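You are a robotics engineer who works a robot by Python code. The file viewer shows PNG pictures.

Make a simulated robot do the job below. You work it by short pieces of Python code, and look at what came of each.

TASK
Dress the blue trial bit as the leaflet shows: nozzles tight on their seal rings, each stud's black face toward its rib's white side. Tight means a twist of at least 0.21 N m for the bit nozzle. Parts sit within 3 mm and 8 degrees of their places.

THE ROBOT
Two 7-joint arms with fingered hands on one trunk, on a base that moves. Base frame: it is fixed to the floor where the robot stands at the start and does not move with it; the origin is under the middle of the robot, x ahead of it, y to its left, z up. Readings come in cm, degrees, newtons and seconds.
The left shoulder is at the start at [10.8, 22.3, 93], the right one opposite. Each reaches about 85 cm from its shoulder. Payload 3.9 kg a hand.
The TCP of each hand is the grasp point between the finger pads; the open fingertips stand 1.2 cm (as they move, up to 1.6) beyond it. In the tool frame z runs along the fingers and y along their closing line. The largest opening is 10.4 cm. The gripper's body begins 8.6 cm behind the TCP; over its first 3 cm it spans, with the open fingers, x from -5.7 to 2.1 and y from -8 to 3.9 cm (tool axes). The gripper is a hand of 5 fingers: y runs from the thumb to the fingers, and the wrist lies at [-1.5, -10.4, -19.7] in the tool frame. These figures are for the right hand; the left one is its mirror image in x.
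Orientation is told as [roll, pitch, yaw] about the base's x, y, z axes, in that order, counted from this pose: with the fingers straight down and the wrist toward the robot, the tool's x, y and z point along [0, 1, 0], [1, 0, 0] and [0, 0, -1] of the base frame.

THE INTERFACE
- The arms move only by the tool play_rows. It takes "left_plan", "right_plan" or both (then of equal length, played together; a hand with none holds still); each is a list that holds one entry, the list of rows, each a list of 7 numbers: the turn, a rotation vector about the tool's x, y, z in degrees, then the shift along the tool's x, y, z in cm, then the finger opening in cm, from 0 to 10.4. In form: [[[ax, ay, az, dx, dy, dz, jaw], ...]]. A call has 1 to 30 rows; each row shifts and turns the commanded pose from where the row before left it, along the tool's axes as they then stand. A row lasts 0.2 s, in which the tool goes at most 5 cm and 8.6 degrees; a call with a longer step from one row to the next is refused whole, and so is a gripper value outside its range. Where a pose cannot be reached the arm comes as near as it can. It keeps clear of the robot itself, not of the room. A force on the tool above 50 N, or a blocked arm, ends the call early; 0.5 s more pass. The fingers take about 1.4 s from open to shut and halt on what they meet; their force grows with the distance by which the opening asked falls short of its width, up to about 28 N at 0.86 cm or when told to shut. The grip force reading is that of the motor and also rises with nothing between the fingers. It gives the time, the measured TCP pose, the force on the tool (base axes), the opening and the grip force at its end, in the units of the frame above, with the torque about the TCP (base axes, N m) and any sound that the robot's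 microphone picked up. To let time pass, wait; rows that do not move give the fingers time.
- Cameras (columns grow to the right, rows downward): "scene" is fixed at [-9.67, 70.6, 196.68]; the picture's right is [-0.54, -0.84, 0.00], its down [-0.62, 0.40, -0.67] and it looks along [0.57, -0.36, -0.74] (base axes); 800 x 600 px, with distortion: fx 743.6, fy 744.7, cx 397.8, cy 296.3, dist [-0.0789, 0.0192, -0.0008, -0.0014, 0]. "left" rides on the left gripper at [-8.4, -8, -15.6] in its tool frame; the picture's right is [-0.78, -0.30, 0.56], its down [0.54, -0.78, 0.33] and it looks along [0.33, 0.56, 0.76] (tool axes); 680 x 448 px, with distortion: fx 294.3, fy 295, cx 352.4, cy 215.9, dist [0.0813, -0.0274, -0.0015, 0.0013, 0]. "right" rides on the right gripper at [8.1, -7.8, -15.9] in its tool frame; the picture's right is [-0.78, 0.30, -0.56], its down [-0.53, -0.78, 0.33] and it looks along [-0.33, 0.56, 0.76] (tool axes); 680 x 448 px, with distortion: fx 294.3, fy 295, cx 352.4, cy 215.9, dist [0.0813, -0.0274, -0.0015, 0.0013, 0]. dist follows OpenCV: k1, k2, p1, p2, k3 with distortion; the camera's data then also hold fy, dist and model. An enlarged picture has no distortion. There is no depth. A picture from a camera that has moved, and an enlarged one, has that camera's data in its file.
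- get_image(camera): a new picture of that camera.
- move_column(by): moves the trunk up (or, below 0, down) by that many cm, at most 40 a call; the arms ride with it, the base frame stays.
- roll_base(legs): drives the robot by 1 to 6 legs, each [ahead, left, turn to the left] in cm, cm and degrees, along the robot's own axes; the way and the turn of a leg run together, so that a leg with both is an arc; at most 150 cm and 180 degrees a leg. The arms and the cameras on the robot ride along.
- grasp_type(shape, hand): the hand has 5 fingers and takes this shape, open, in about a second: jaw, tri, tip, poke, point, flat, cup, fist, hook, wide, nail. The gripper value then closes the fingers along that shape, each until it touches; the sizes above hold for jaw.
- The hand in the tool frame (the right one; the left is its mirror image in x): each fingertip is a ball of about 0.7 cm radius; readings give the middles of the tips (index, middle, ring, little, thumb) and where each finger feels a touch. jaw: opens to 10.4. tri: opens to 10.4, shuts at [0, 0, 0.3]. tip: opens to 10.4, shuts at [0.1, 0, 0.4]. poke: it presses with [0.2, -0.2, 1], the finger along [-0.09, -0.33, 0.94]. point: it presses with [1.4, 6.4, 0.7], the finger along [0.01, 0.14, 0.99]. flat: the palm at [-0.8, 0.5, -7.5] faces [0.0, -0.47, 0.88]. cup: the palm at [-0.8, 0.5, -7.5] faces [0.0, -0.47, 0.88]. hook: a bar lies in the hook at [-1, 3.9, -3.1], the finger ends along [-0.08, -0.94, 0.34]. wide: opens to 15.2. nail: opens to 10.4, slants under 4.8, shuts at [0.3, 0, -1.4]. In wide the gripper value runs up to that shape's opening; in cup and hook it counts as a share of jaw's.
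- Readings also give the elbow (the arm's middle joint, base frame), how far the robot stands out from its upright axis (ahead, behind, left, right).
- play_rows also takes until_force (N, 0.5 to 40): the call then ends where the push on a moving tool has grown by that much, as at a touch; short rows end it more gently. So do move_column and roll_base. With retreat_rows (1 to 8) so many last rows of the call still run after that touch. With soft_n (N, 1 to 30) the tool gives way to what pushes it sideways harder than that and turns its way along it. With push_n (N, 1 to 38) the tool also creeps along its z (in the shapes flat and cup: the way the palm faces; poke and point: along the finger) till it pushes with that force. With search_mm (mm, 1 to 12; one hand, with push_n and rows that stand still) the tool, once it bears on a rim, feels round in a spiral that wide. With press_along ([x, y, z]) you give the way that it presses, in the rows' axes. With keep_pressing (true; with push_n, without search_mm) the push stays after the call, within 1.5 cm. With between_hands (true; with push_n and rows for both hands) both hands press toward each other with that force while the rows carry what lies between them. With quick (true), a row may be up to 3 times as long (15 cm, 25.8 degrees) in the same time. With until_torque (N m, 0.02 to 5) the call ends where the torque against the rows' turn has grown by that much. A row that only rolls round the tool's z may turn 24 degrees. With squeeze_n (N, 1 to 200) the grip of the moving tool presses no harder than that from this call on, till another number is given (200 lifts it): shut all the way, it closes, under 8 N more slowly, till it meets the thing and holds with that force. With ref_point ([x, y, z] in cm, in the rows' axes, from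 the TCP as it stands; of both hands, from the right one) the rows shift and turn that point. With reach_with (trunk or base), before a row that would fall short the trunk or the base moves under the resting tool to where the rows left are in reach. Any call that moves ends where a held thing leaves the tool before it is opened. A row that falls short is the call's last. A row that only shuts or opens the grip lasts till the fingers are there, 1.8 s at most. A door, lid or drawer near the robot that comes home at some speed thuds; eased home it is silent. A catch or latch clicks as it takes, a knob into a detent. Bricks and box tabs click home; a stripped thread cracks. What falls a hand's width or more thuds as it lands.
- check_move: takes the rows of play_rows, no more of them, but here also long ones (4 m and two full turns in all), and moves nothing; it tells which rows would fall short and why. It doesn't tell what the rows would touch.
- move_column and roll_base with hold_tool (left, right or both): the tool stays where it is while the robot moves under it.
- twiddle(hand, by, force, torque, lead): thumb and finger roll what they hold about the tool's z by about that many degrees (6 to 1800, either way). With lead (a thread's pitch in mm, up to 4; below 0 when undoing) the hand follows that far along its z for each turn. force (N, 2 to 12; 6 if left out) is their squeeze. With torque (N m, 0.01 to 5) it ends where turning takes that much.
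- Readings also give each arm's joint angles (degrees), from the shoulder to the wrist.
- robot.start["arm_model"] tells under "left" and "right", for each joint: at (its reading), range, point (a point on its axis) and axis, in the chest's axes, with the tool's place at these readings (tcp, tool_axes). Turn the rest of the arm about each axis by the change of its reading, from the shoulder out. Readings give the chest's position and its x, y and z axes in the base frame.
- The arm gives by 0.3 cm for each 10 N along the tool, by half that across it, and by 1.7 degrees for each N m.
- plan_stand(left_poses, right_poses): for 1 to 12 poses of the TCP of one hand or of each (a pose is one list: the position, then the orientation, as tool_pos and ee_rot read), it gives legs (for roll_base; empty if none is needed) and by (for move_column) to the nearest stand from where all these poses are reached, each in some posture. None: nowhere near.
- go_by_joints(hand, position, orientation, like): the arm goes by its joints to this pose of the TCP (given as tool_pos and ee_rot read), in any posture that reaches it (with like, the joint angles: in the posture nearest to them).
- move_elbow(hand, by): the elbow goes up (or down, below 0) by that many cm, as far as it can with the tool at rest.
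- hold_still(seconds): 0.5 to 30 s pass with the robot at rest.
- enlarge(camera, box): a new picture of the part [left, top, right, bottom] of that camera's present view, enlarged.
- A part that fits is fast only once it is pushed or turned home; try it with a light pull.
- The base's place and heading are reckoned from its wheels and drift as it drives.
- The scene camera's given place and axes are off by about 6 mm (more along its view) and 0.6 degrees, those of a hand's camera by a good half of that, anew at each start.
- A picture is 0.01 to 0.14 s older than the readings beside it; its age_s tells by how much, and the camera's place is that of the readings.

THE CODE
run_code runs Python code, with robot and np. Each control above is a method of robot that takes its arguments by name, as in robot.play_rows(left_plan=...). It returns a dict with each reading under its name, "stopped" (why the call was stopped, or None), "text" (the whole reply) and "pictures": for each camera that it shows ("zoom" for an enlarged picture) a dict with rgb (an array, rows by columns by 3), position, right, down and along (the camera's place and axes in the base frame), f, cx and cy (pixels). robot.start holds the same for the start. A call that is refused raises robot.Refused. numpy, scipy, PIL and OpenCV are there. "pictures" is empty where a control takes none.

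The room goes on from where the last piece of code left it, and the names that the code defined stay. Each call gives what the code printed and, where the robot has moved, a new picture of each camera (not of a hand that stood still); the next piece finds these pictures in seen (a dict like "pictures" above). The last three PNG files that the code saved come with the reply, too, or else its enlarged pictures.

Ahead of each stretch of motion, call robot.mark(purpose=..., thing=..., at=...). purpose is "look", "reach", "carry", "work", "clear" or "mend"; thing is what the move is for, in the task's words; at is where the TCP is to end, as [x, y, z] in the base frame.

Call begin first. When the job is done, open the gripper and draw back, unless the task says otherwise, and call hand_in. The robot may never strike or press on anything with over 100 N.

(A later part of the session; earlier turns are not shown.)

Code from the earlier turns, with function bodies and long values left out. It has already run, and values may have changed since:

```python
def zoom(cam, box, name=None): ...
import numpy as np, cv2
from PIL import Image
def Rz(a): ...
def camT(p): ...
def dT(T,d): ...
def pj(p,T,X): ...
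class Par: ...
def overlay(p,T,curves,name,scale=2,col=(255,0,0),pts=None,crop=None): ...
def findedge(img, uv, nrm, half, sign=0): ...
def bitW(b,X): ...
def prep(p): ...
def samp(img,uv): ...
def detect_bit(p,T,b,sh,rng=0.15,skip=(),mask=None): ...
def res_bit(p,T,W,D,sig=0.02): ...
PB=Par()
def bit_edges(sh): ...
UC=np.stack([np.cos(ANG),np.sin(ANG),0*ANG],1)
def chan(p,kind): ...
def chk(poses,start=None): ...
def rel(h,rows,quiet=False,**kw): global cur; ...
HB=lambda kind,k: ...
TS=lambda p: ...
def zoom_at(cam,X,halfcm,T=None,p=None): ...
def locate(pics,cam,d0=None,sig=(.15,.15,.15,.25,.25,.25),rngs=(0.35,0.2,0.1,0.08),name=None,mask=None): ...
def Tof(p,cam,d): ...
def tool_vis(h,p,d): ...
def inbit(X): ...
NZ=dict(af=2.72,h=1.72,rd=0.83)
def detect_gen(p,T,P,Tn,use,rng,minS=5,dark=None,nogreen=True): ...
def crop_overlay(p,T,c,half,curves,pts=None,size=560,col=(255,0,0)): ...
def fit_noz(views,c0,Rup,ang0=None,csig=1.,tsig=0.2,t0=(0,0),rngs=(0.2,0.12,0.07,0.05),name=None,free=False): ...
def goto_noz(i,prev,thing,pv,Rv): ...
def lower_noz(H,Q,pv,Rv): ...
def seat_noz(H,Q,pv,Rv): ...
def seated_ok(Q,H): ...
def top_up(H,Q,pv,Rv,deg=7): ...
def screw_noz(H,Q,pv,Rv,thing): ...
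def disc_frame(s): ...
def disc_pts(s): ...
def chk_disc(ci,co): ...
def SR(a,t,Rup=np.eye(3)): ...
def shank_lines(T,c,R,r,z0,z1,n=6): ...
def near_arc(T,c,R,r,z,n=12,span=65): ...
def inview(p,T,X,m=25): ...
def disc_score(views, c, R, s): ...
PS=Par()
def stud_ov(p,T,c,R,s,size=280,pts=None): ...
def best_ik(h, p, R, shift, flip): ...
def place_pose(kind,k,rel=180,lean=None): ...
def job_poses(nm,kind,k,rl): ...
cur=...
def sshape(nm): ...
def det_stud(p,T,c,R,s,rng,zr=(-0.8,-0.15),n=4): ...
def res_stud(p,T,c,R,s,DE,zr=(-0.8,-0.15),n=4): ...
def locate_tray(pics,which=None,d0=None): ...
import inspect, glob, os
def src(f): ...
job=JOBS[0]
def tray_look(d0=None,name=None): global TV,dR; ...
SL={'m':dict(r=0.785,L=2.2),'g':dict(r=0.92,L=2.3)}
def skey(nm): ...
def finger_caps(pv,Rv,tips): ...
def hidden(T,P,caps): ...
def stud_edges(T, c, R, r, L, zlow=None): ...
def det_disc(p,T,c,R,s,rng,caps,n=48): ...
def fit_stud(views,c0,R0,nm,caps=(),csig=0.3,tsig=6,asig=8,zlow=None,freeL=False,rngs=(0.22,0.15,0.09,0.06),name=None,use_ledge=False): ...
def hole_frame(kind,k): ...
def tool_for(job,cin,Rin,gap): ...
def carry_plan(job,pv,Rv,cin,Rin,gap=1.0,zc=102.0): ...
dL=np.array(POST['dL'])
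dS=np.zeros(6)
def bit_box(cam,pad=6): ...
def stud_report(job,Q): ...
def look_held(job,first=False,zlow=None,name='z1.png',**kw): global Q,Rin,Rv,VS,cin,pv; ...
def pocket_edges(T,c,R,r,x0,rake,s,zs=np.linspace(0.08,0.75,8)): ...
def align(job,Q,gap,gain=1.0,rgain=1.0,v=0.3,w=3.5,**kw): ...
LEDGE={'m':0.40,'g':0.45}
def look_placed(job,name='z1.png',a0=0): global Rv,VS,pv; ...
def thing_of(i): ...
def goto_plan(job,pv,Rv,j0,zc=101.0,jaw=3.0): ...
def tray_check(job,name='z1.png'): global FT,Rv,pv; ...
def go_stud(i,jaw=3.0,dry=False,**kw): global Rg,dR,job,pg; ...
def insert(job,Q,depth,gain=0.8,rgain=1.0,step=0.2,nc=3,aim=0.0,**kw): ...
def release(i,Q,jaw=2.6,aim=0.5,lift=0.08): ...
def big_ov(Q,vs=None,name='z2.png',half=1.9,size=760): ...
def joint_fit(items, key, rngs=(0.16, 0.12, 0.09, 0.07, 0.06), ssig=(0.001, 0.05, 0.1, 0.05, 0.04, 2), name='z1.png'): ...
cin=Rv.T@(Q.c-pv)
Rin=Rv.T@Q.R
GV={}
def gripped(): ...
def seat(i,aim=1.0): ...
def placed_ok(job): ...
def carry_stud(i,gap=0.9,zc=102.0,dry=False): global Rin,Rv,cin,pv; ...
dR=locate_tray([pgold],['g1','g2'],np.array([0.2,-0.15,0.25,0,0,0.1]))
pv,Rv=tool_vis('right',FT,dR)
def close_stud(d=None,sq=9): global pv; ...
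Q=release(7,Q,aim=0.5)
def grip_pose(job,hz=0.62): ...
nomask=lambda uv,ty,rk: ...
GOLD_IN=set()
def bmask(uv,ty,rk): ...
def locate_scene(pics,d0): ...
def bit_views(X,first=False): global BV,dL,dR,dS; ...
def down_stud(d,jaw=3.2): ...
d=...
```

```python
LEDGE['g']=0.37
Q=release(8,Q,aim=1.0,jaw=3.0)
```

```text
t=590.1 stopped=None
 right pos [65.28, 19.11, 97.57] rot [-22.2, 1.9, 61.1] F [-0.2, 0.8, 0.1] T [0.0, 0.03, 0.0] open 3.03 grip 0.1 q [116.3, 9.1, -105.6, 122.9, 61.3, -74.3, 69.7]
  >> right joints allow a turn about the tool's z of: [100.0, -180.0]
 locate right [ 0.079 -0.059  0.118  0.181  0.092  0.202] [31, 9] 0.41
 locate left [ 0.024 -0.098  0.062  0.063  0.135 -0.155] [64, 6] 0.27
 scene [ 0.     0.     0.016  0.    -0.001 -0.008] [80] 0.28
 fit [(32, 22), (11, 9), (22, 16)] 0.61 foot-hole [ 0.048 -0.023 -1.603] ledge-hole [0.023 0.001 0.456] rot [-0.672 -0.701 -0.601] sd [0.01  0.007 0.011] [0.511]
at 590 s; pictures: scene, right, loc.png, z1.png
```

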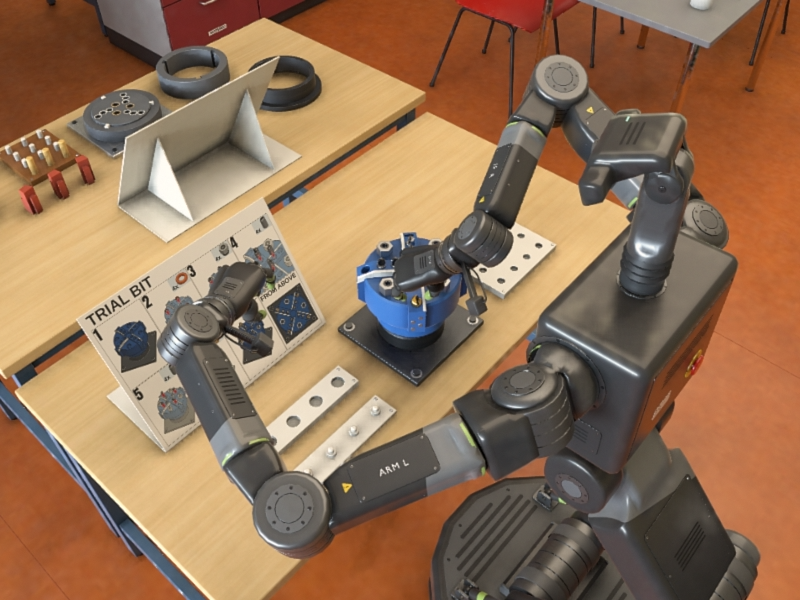

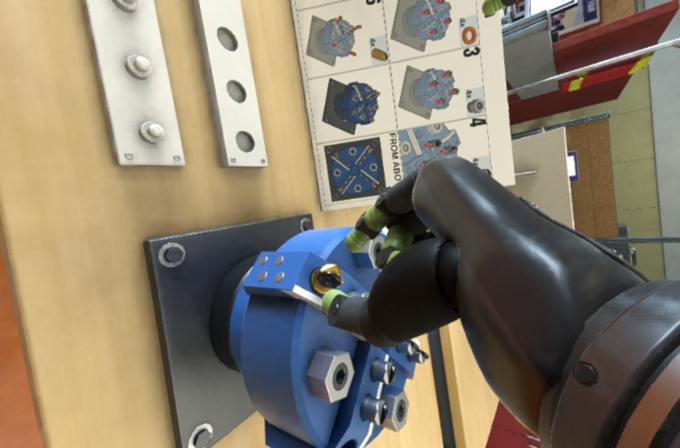

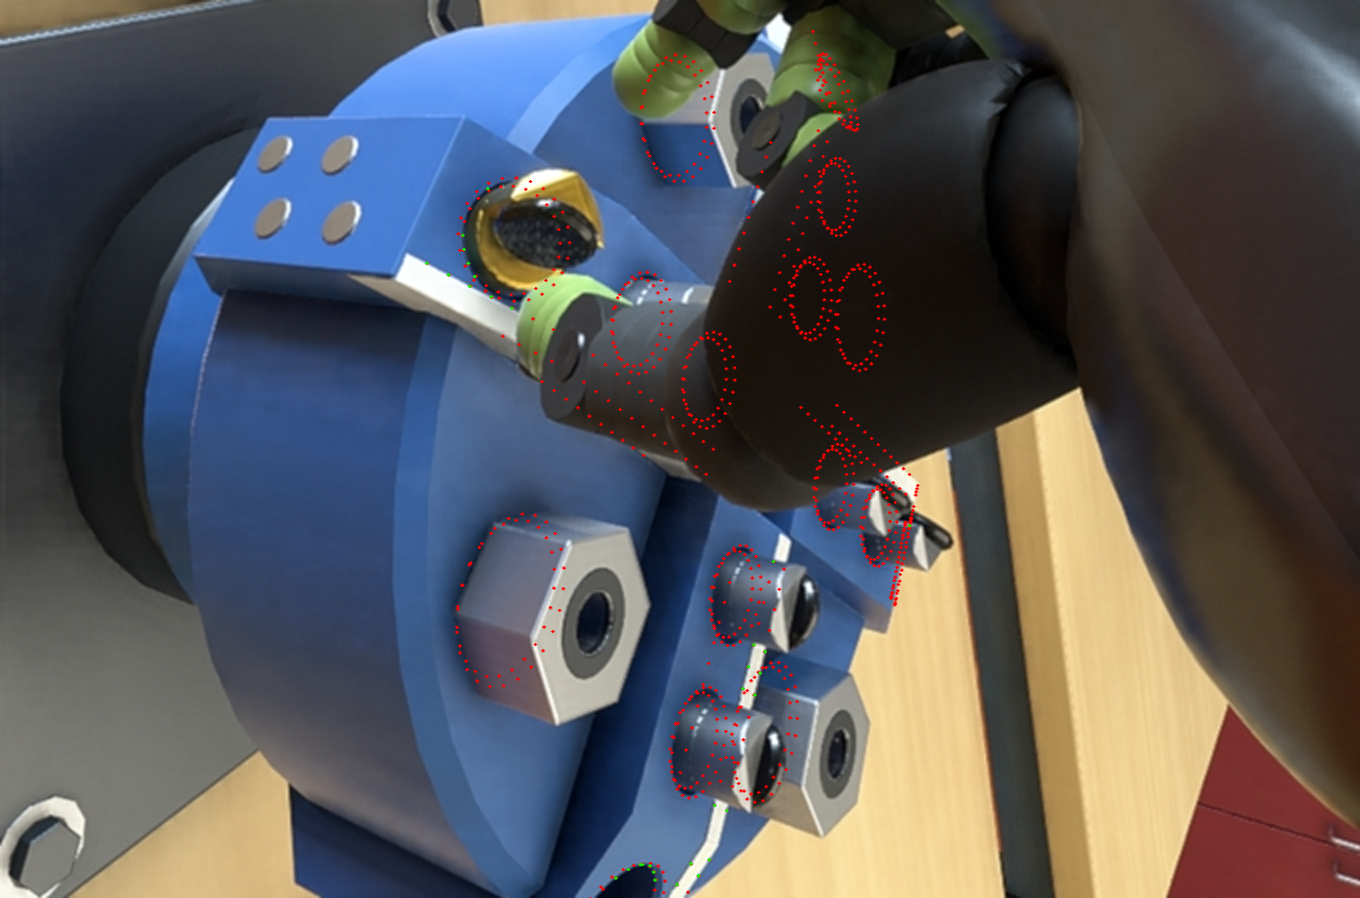

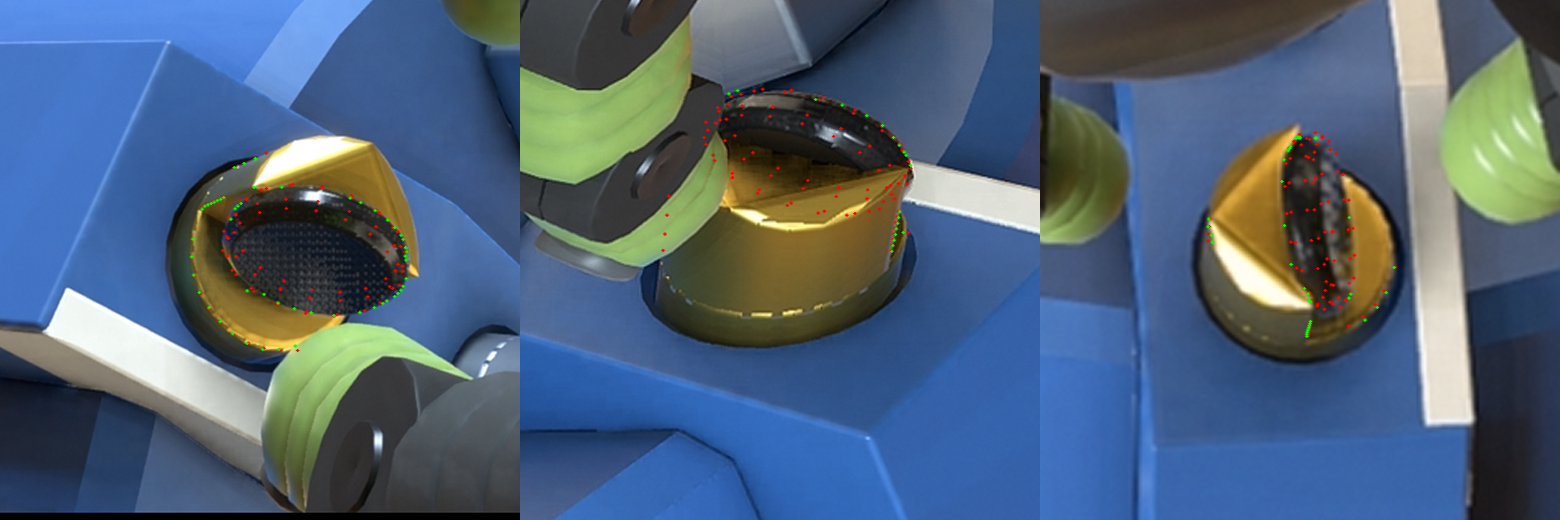

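```python
GOLD_IN.add(2)
NOZ={};ims=[]
for k in range(4):
    c=HB('n',k)+[0,0,1.85];pl_=zoom_at('left',c,3);ps_=zoom_at('scene',c,3);vs=[(pl_,Tof(pl_,'left',dL)),(ps_,dT(TS(ps_),dS))]
    q=fit_noz(vs,c,np.eye(3),None,csig=0.03,tsig=0.1,rngs=(0.12,0.1,0.07,0.05));NOZ[k]=(q.v['c'],q.v['a'][0]);print(k,q.v['c']-c,q.v['a'],q.n,round(q.rms,2));ims.append(np.vstack([cv2.resize(i,(400,400)) for i in q.ims]))
Image.fromarray(np.hstack(ims)).save('z1.png')
```

```text
0 [ 0.012 -0.015 -0.037] [27.41] [112, 112] 0.53
1 [ 0.024 -0.024 -0.032] [38.41] [113, 100] 0.49
2 [ 0.005  0.001 -0.002] [27.253] [61, 45] 0.45
3 [-0.002 -0.014 -0.025] [35.23] [99, 63] 0.68
at 590 s; pictures: z1.png
```

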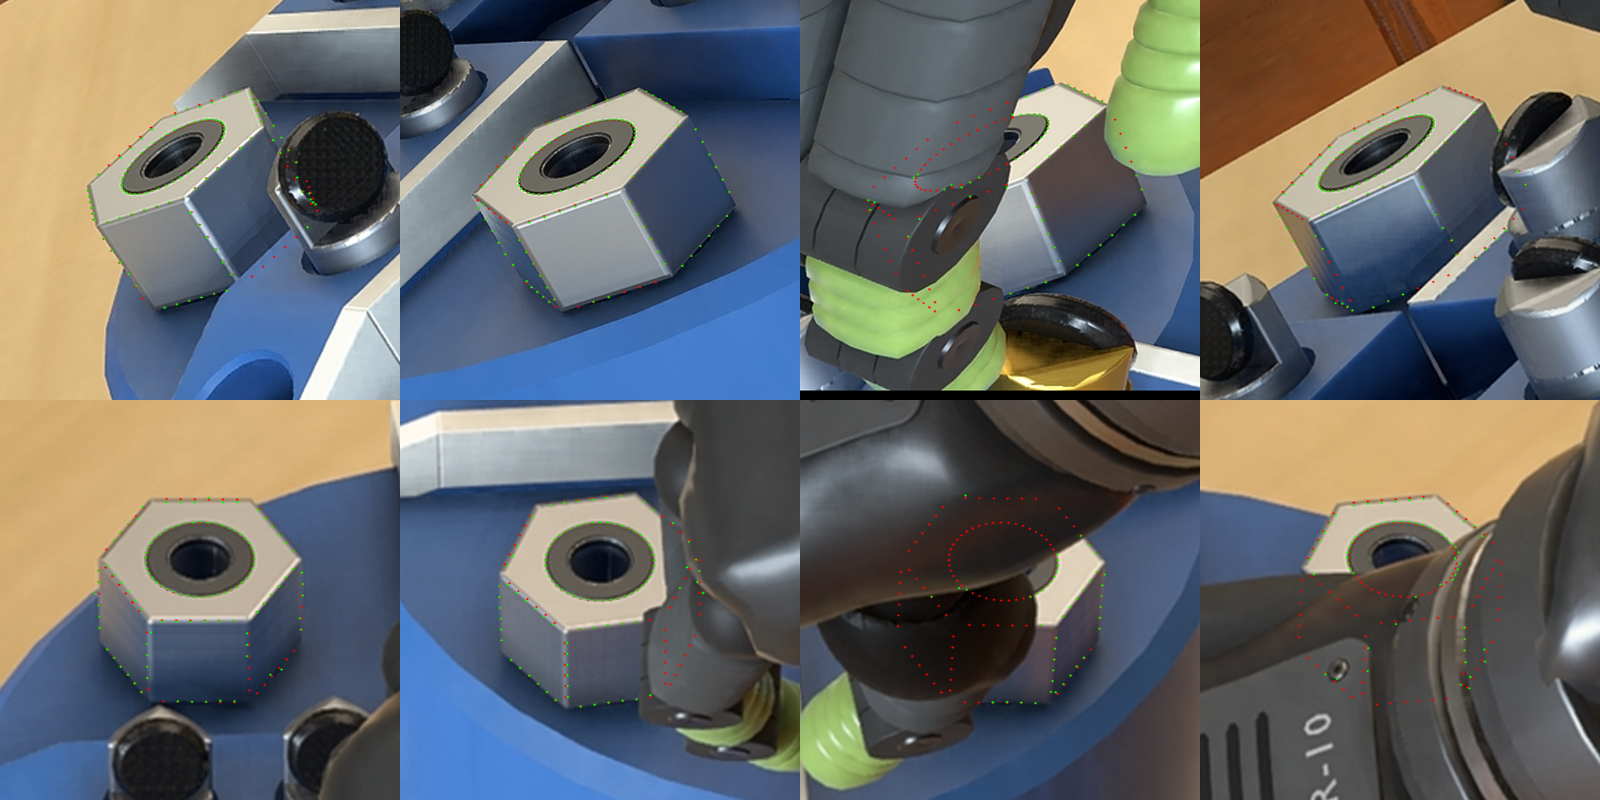

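```python
NR=np.concatenate([UC[::4]*NZ['rd']+HB('n',k)+[0,0,1.83] for k in range(4)]);NRo=np.tile(UC[::4],(4,1))
def det_noz(p,T,rng):
    prep(p);uv,z=pj(p,T,NR);Tn=np.stack([-NRo[:,1],NRo[:,0],NRo[:,2]],1);t=pj(p,T,NR+0.01*Tn)[0]-uv;t/=np.linalg.norm(t,axis=1)[:,None];nr=np.stack([-t[:,1],t[:,0]],1)
    nr*=np.sign((nr*(pj(p,T,NR+0.01*NRo)[0]-uv)).sum(1))[:,None];ppc=p['f']/np.median(z)
    o,s,ok=findedge(chan(p,'lt'),uv,nr,max(2,rng*ppc),1);e=uv+o[:,None]*nr;ci=samp(p['_c'],e-0.08*ppc*nr);co=samp(p['_c'],e+0.08*ppc*nr)
    ok&=(s>5)&(co.min(1)>110)&(co.min(1)>0.72*co.max(1))&(ci.mean(1)<co.mean(1)-35)&(ci.min(1)>0.6*ci.max(1));idx=np.where(ok)[0]
    return dict(idx=idx,uv=e[idx],nr=nr[idx])
def locate2(pics,base,d0,sig,rngs,tag,name=None):
    Q=Par();Q.add('d',np.zeros(6) if d0 is None else d0,sig);b=PB.v['bit'];sh=PB.v['sh'];W=bitW(b,bit_edges(sh)[0])
    for rng in rngs:
        Ds=[(detect_bit(p,dT(B,Q.v['d']),b,sh,rng,mask=bmask),det_noz(p,dT(B,Q.v['d']),rng)) for p,B in zip(pics,base)];sg=max(0.03,rng*0.3)
        o=Q.solve(lambda v:np.concatenate([np.r_[res_bit(p,dT(B,v['d']),W,D,sg),res_bit(p,dT(B,v['d']),NR,N,sg)] for p,B,(D,N) in zip(pics,base,Ds)]),max_nfev=20)
    if name: overlay(pics[0],dT(base[0],Q.v['d']),[W[::2],NR],name,scale=1.5,pts=np.concatenate([Ds[0][0]['uv'],Ds[0][1]['uv']]))
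    print(' locate',tag,Q.v['d'],[(len(D['idx']),len(N['idx'])) for D,N in Ds],round(float(np.std(o.fun)),2));return Q.v['d']
def bit_views(X,first=False):
    global dR,dL,dS,BV
    bb=bit_box('right');bb[2]=min(bb[2],460);sg=(.15,.15,.15,.25,.25,.25)
    BV={'R':zoom('right',[270,215,385,320]),'Rb':zoom('right',bb),'L':zoom_at('left',X,3),'Lb':zoom('left',[445,45,660,215]),'S':zoom_at('scene',X,3),'Sb':zoom('scene',[335,220,495,340])}
    ps=[BV['Rb'],BV['R']];dR=locate2(ps,[dT(camT(p),PB.v['right']) for p in ps],None if first else dR,sg,(0.35,0.2,0.1,0.08),'right','loc.png')
    ps=[BV['Lb'],BV['L']];dL=locate2(ps,[dT(camT(p),PB.v['left']) for p in ps],dL,sg,(0.25,0.15,0.1,0.08),'left')
    dS=locate2([BV['Sb']],[TS(BV['Sb'])],dS,[1e-3,1e-3,0.15,.1,.1,.02],(0.2,0.12,0.08),'scene')
    vs=[(BV['R'],Tof(BV['R'],'right',dR)),(BV['L'],Tof(BV['L'],'left',dL)),(BV['S'],dT(TS(BV['S']),dS))]
    return vs,*tool_vis('right',BV['R'],dR)
Q=look_placed(job,'z0.png');os.remove('loc.png')
if placed_ok(job):
    d=go_stud(9,jaw=3.2,zc=101.5)
    if d is not False: d=down_stud(d)
```

```text
locate right [ 0.021 -0.193  0.068 -0.006  0.045 -0.013] [(27, 58), (5, 13)] 0.33
 locate left [ 0.048 -0.109  0.02   0.065  0.077 -0.09 ] [(64, 77), (6, 8)] 0.31
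 locate scene [ 0.     0.    -0.045 -0.004 -0.001  0.001] [(80, 62)] 0.26
 fit [(34, 22), (10, 9), (32, 16)] 0.61 foot-hole [-0.008 -0.085 -1.648] ledge-hole [-0.01  -0.054  0.412] rot [-0.859 -0.053  0.32 ] sd [0.009 0.007 0.011] [0.467]
('g1', 3, 1, 180) 18 every row is in reach
t=594.1 stopped=None
 right pos [85.8, -11.93, 82.0] rot [17.0, 0.0, 16.0] F [-0.2, -0.3, -0.2] T [0.0, -0.01, 0.01] open 3.19 grip 0.0 q [91.0, 70.5, -116.5, 105.4, 56.8, -26.0, 61.7]
  >> right joints allow a turn about the tool's z of: [170.0, 0.0]
 tray [-0.097  0.081 -0.12   0.242 -0.098 -0.02 ] 3 0.7
 seen [ 85.754 -11.908  82.07 ] [17.227 -0.199 16.253] to go [-0.383  0.243  2.221] turn [ 0.243 -0.227 -0.113] own fit [ 0.023 -0.008 -0.003] [-0.801] [(34, 12)]
t=595.9 stopped=None
 right pos [85.87, -11.51, 79.83] rot [17.0, 0.0, 16.1] F [0.6, -0.3, -0.4] T [0.01, 0.01, 0.02] open 3.19 grip 0.0 q [86.8, 68.6, -115.3, 103.3, 52.0, -24.1, 65.7]
  >> right joints allow a turn about the tool's z of: [160.0, -10.0]
 tray [-0.032  0.083 -0.067  0.334  0.016 -0.041] 3 0.57
 seen [ 85.847 -11.517  79.968] [17.198 -0.356 16.36 ] to go [-0.094  0.051  0.11 ] turn [ 0.362 -0.197  0.035] own fit [ 0.009 -0.012 -0.001] [1.203] [(35, 23)]
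at 596 s; pictures: scene, right, z0.png, z1.png
```

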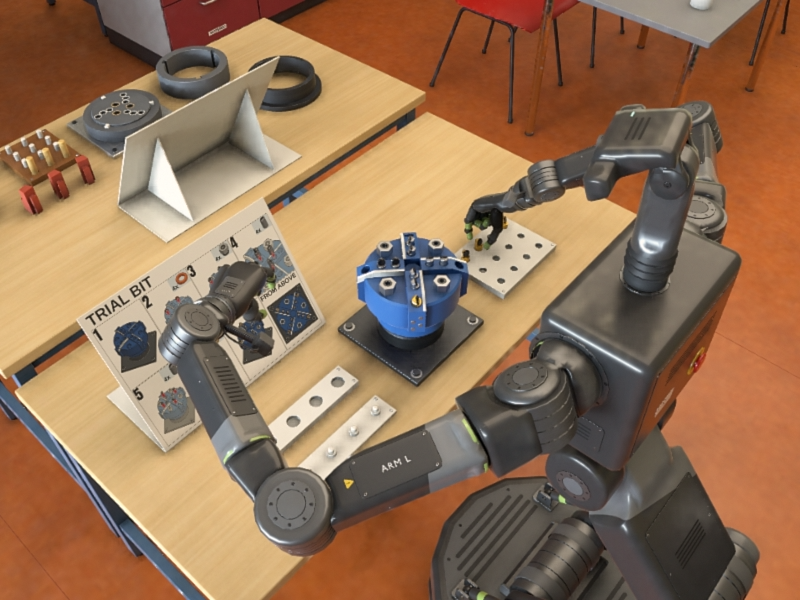

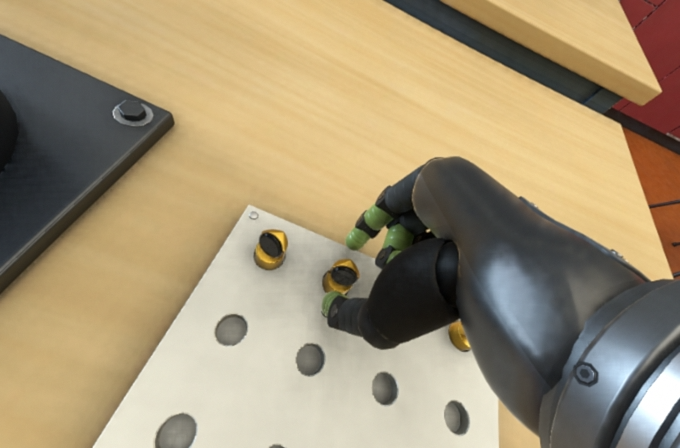

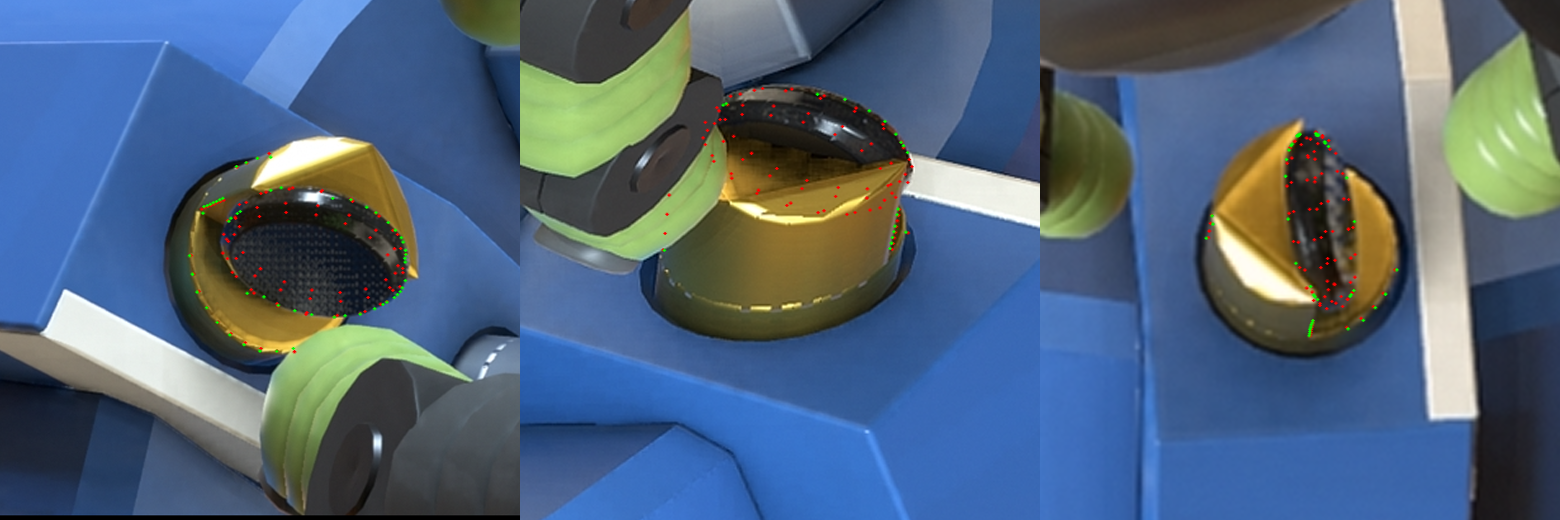

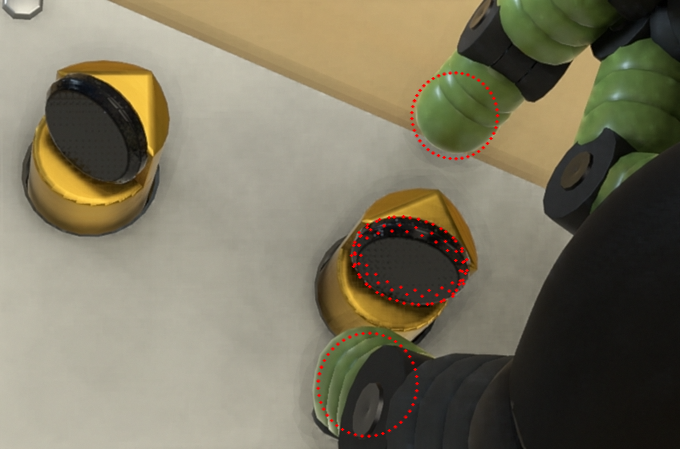

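```python
carry_stud(9,gap=1.0,dry=True)
x=PS.v[job[0]];pt,Rt=tool_for(job,cin,Rin,-2.2);lift=[(pv+[0,0,s],Rv,0) for s in (0.4,1.1,2.0)]
pl=lift+carry_plan(job,lift[-1][0],Rv,cin,Rin,1.0,102.0)+[(pt,Rt,0)];c=chk({'right':pl},{'right':(pv,Rv)});print(c)
if c.startswith('every'):
    r=close_stud(d,sq=10)
    assert gripped()
    print(carry_stud(9,gap=1.0))
```

```text
21 every row is in reach
every row is in reach
t=598.0 stopped=None
 right pos [85.8, -11.62, 79.66] rot [17.0, 0.0, 16.1] F [-1.3, -0.9, 0.0] T [-0.01, 0.0, 0.01] open 1.18 grip 10.1 q [86.6, 68.4, -115.3, 103.0, 52.0, -23.9, 65.7]
  >> right_touch: [[0.03, 0.72, 0.31], -, -, -, [0.0, -0.72, 0.39]]
  >> right joints allow a turn about the tool's z of: [160.0, -10.0]
[[0.14, 1.26, 0.27], [-0.73, -0.32, -5.2], [-2.41, -0.73, -6.09], [-3.65, -0.82, -6.77], [-0.01, -1.23, 0.35]]
21 every row is in reach
t=603.3 stopped=None
 right pos [80.38, 23.33, 97.89] rot [-9.1, 2.0, -27.9] F [0.3, -0.4, -1.3] T [-0.01, -0.03, 0.0] open 1.11 grip 10.0 q [100.6, -9.1, -98.8, 60.9, 71.8, -105.7, 107.1]
  >> right_touch: [[-0.05, 0.85, 0.44], -, -, -, [0.04, -0.57, 0.44]]
  >> right joints allow a turn about the tool's z of: [30.0, -160.0]
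[[0.04, 1.17, 0.38], [-0.83, -0.24, -5.92], [-2.49, -0.48, -6.68], [-3.66, -0.49, -7.05], [0.02, -1.08, 0.37]]
 locate right [-0.051  0.133 -0.023  0.028 -0.007  0.116] [(73, 57), (14, 4)] 0.42
 locate left [ 0.03  -0.128 -0.008 -0.1    0.133  0.141] [(67, 92), (30, 23)] 0.36
 locate scene [ 0.     0.    -0.057 -0.004 -0.002  0.008] [(147, 92)] 0.26
 in tool [-0.059 -0.218  1.034] moved [ 0.019  0.171 -0.148] [-1.56   0.111  1.521]
 fit [(33, 24), (10, 33), (0, 23)] 0.47 foot-hole [-0.359 -0.307  1.158] ledge-hole [-0.356 -0.257  3.217] rot [-1.371  0.1    1.563] sd [0.007 0.011 0.011] [1.588]
(array([-0.359, -0.307,  1.158]), array([-1.371,  0.1  ,  1.563]))
at 603 s; pictures: scene, right, loc.png, z1.png
```

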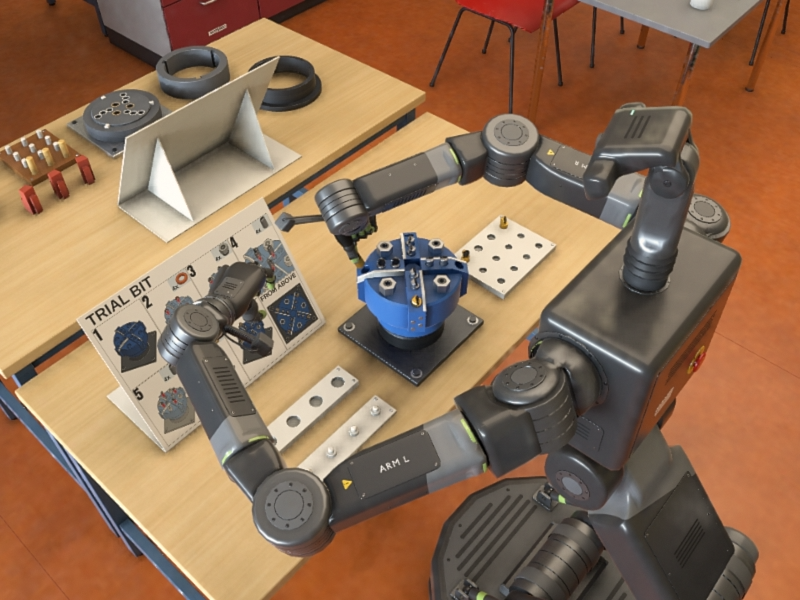

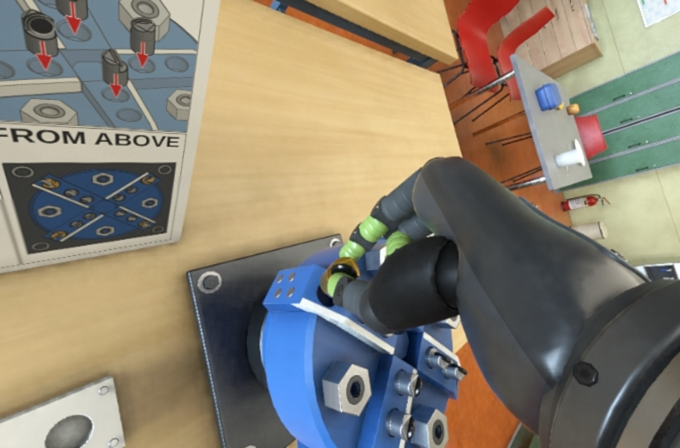

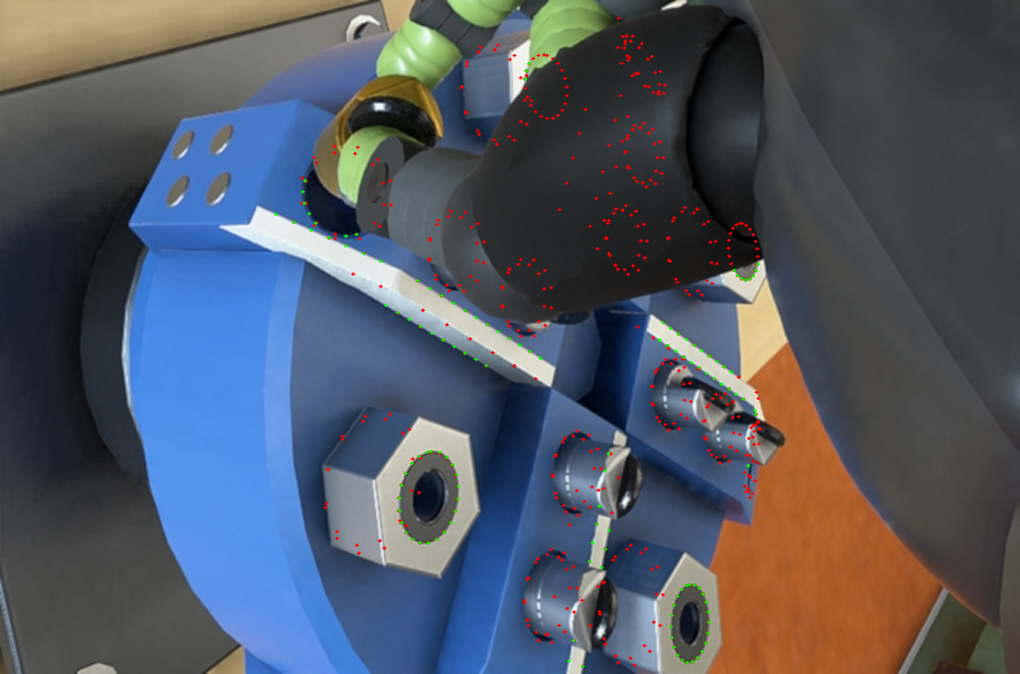

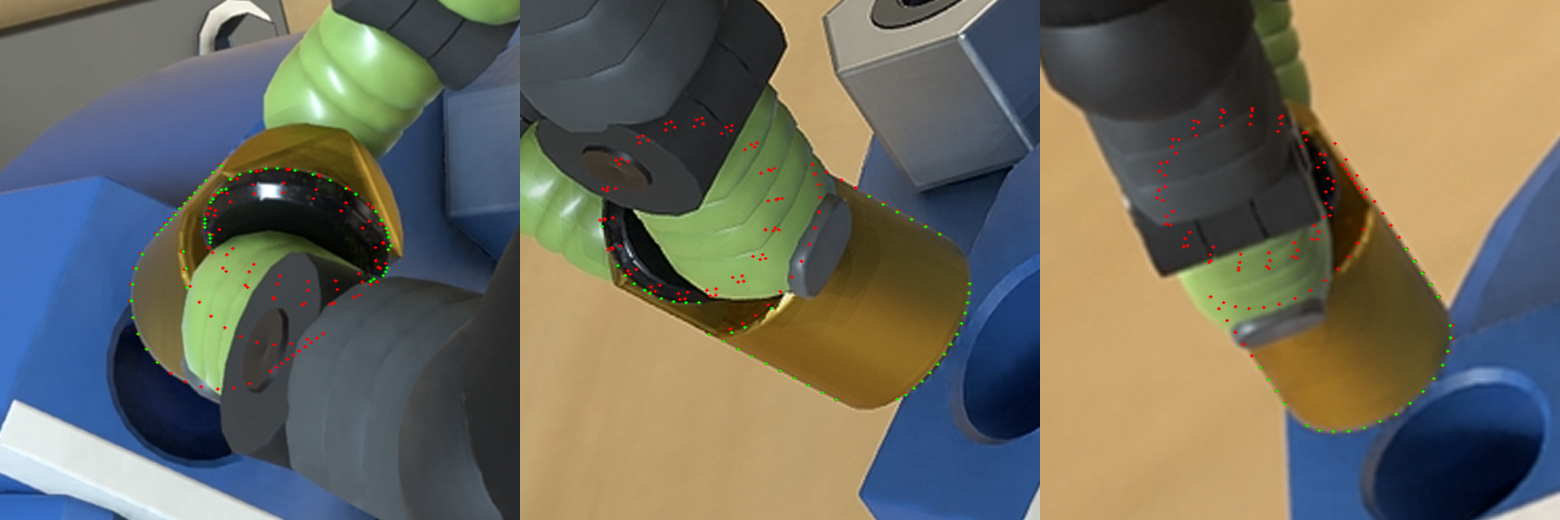

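```python
print(seat(9,aim=0.5));os.remove('loc.png')
```

```text
fit [(33, 24), (10, 33), (0, 23)] 0.47 foot-hole [-0.359 -0.307  1.158] ledge-hole [-0.356 -0.257  3.217] rot [-1.371  0.1    1.563] sd [0.007 0.011 0.011] [1.588]
t=604.5 stopped=None
 right pos [79.74, 23.01, 97.25] rot [-10.5, 1.5, -29.6] F [0.5, 1.1, -1.8] T [0.0, 0.03, -0.02] open 1.11 grip 10.1 q [99.8, -9.8, -99.1, 60.5, 72.1, -107.4, 108.5]
  >> right_touch: [[-0.05, 0.89, 0.42], -, -, -, [0.0, -0.67, 0.45]]
  >> right joints allow a turn about the tool's z of: [20.0, -160.0]
 locate right [-0.011  0.264  0.057  0.031  0.017  0.034] [(55, 53), (10, 7)] 0.52
 locate left [ 0.025 -0.127 -0.013 -0.1    0.133  0.151] [(56, 92), (27, 23)] 0.35
 locate scene [ 0.     0.    -0.062 -0.004 -0.002  0.013] [(137, 92)] 0.25
 in tool [-0.057 -0.207  1.034] moved [0.002 0.01  0.   ] [-0.038  0.551 -0.457]
 fit [(30, 22), (10, 33), (0, 23)] 0.6 foot-hole [-0.008  0.052  0.333] ledge-hole [0.004 0.052 2.393] rot [ 0.005  0.332 -0.583] sd [0.008 0.012 0.012] [1.58]
t=607.6 stopped=stopped in row 13 (right hand): the force on the tool changed by as much as was asked; the commanded pose now lies on the row's line, as far along as the tool got
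 right pos [79.32, 22.1, 95.49] rot [-10.6, 2.0, -29.1] F [0.9, 0.8, 0.8] T [-0.03, -0.02, 0.01] open 1.12 grip 9.9 q [98.0, -7.9, -99.4, 64.0, 71.2, -106.7, 110.2]
  >> right_touch: [[0.06, 0.76, 0.4], -, -, -, [0.15, -0.57, 0.43]]
  >> right joints allow a turn about the tool's z of: [30.0, -170.0]
  >> stopped in row 13 (right hand): the force on the tool changed by as much as was asked; the commanded pose now lies on the row's line, as far along as the tool got
 locate right [-0.103  0.306  0.093  0.268  0.426  0.161] [(36, 46), (10, 0)] 0.49
 locate left [ 0.006 -0.122 -0.031 -0.106  0.138  0.154] [(48, 83), (20, 14)] 0.37
 locate scene [ 0.     0.    -0.072 -0.004 -0.002  0.016] [(132, 91)] 0.24
 in tool [ 0.101 -0.332  0.841] moved [ 0.158 -0.124 -0.193] [ 1.678 -0.491  5.105]
 fit [(30, 7), (10, 3), (0, 0)] 0.78 foot-hole [ 0.065  0.089 -1.55 ] ledge-hole [0.064 0.018 0.508] rot [ 1.979 -0.11   5.008] sd [0.021 0.027 0.028] [1.73]
(array([ 0.065,  0.089, -1.55 ]), array([ 1.979, -0.11 ,  5.008]))
at 608 s; pictures: scene, right, z1.png
```

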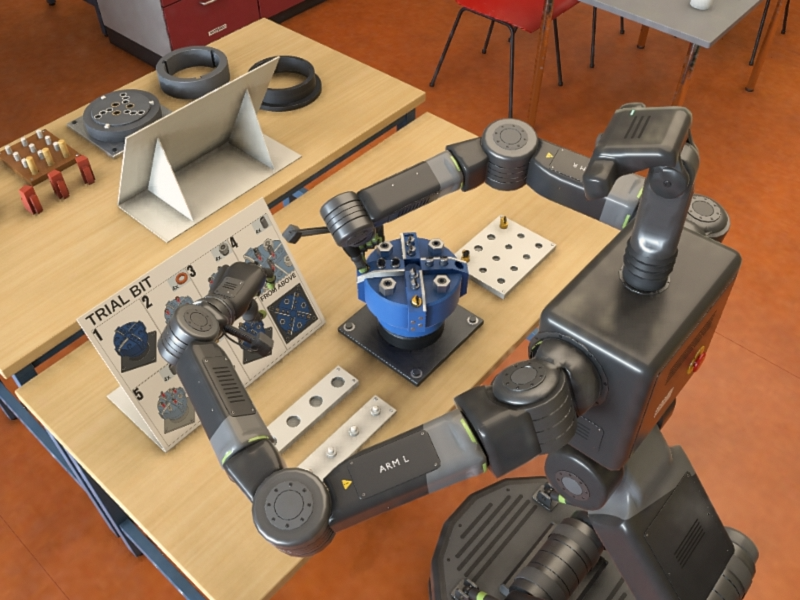

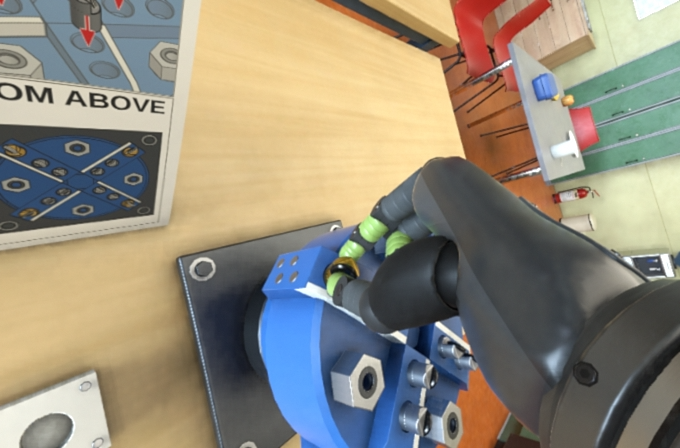

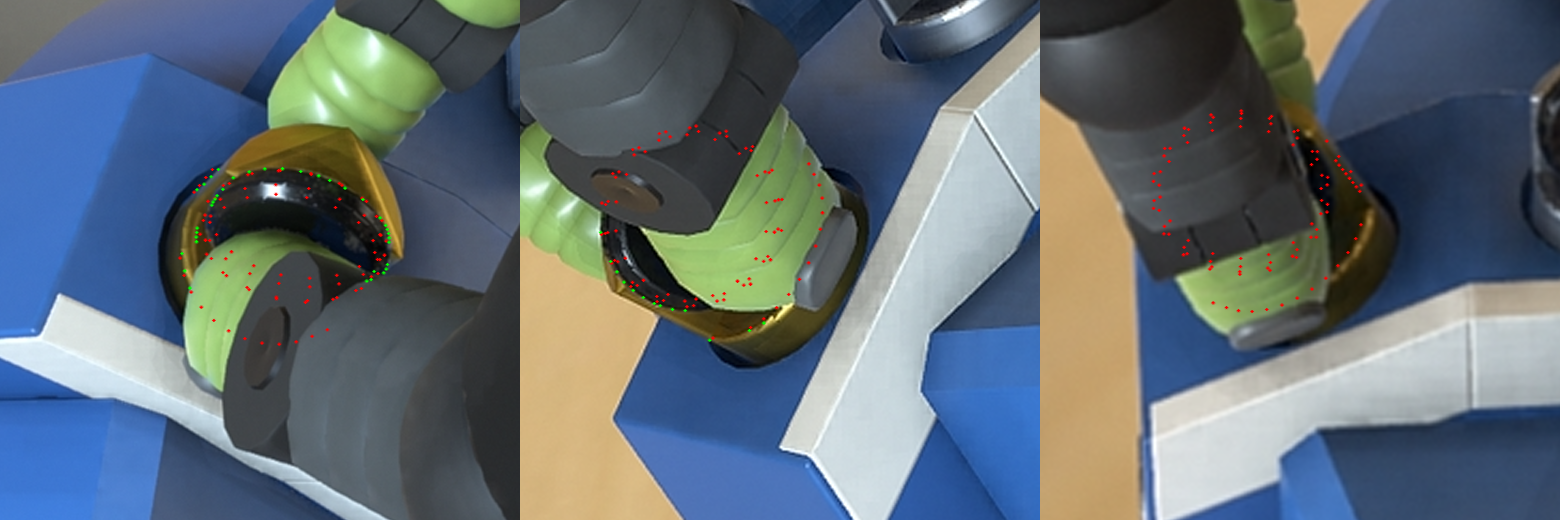

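```python
def ridge_pts(h,r):
    # h: apex x, apex z, corner z ; ridges from the back apex to both front corners
    A=np.array([h[0],0,h[1]]);s=np.linspace(0.12,0.85,8);P=[];Tn=[]
    for sg in (1,-1):
        B=np.array([0,sg*r,h[2]]);P.append(A+np.outer(s,B-A));Tn.append(np.tile(B-A,(8,1)))
    return np.concatenate(P),np.concatenate(Tn)
# calibrate the ridges on the gold tray pictures by the apex and the corners
ims=[]
for nm,j in (('g2',0),('g3',0),('g2',1),('g1',0)):
    p,T=GV[nm][j];x=PS.v[nm];R=Rz(x[3]);ims.append(crop_overlay(p,T,x[:3]+[0,0,0.6],1.6,[ridge_pts([-0.94,1.2,1.0],0.945)[0]@R.T+x[:3]],size=450))
Image.fromarray(np.hstack(ims)).save('z2.png')
RG=Par();RG.add('h',[-0.93,1.2,1.0],[.03,.2,.2])
for rng in (0.2,0.12,0.08,0.05):
    Ds=[]
    for nm in GV:
        for p,T in GV[nm]:
            x=PS.v[nm];R=Rz(x[3]);P,Tn=ridge_pts(RG.v['h'],0.945);cam=(T[1]-x[:3])@R
            use=np.tile(np.linspace(0.12,0.85,8)<(0.9 if cam[0]<3 else 0.45),2)
            Ds.append((p,T,x,detect_gen(p,T,P@R.T+x[:3],Tn@R.T,use,rng,minS=4,nogreen=False)))
    o=RG.solve(lambda v:np.concatenate([res_bit(p,T,ridge_pts(v['h'],0.945)[0]@Rz(x[3]).T+x[:3],D,0.03) for p,T,x,D in Ds]))
print(RG.v,np.std(o.fun))
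ims=[crop_overlay(p,T,x[:3]+[0,0,0.6],1.6,[ridge_pts(RG.v['h'],0.945)[0]@Rz(x[3]).T+x[:3]],D['uv'],size=400) for p,T,x,D in Ds]
Image.fromarray(np.vstack([np.hstack(ims[:4]),np.hstack(ims[4:8])])).save('z2.png')
```

```text
{'h': array([-0.971,  1.261,  1.304])} 0.7436874232445023
at 608 s; pictures: z2.png
```

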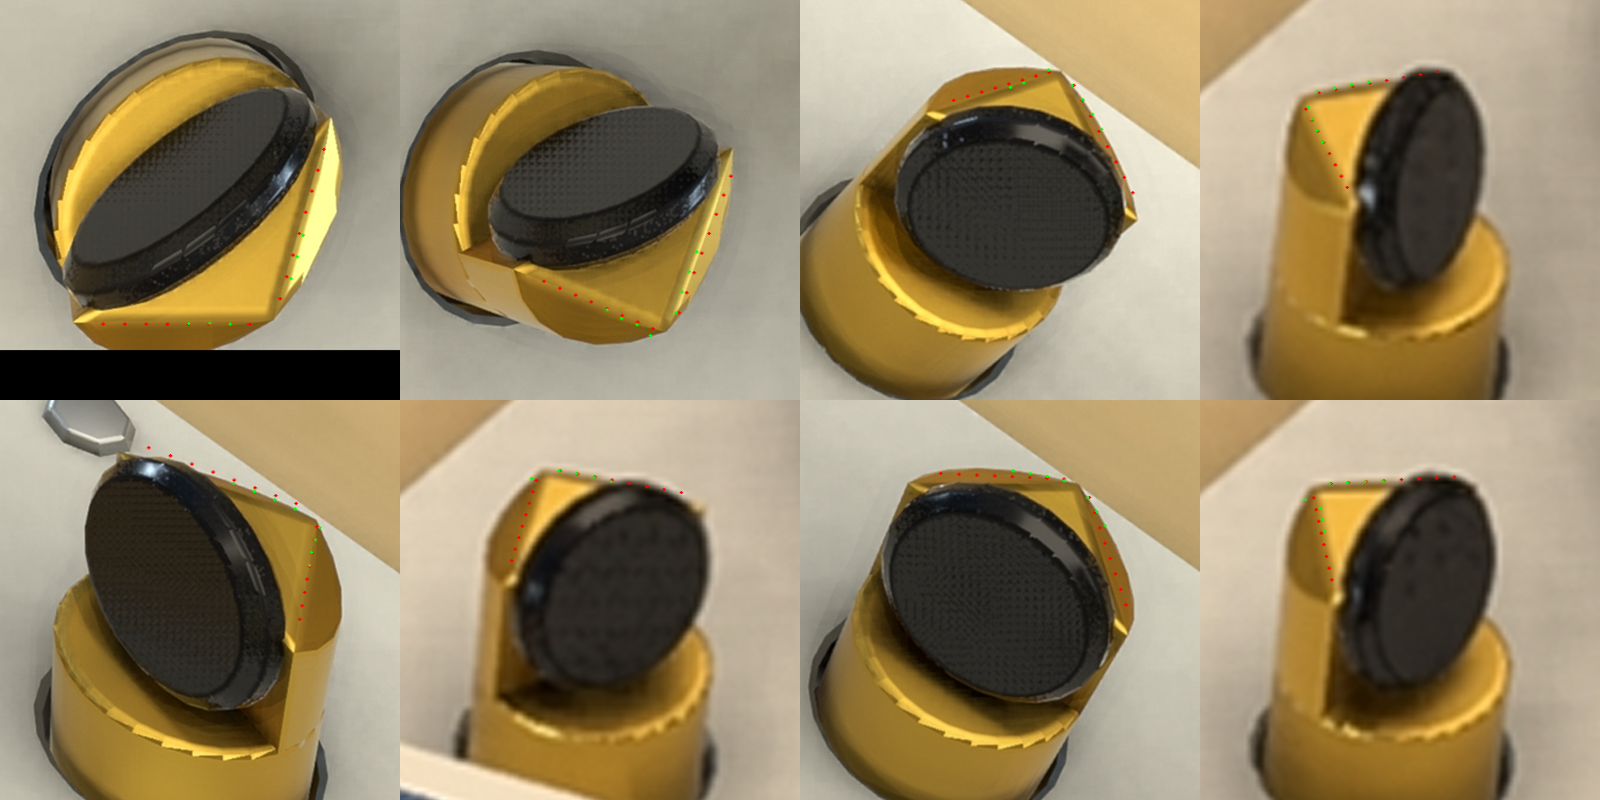

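```python
KP=np.array([[-0.94,0,1.2],[0,0.945,1.2],[0,-0.945,1.2],[0,0.945,0],[0,-0.945,0]])
ims=[]
for nm,j in (('g2',0),('g2',1),('g1',0)):
    p,T=GV[nm][j];x=PS.v[nm];R=Rz(x[3]);ims.append(crop_overlay(p,T,x[:3]+[0,0,0.6],1.6,[],pj(p,T,KP@R.T+x[:3])[0],size=560))
H,RH=hole_frame(3,1);caps=finger_caps(pv,Rv,cur['right_fingertips'])
q=fit_stud(VS,H+RH[:,2]*0.41,RH,job[0],caps,csig=0.03,tsig=0.3,asig=10,zlow=-0.3,rngs=(0.1,0.08,0.06,0.05));stud_report(job,q)
im2=[crop_overlay(p,T,q.c+q.R[:,2]*0.6,1.6,[(disc_pts(sshape('g1'))@q.R.T+q.c)[::5],(UC*0.945)[::3]@q.R.T+q.c],pj(p,T,KP@q.R.T+q.c)[0],size=560) for p,T in VS]
Image.fromarray(np.vstack([np.hstack(ims),np.hstack(im2)])).save('z2.png')
```

```text
fit [(23, 3), (10, 4), (0, 0)] 0.75 foot-hole [ 0.006  0.003 -1.627] ledge-hole [0.009 0.002 0.433] rot [0.032 0.092 3.853] sd [0.011 0.017 0.017] [1.614]
at 608 s; pictures: z2.png
```

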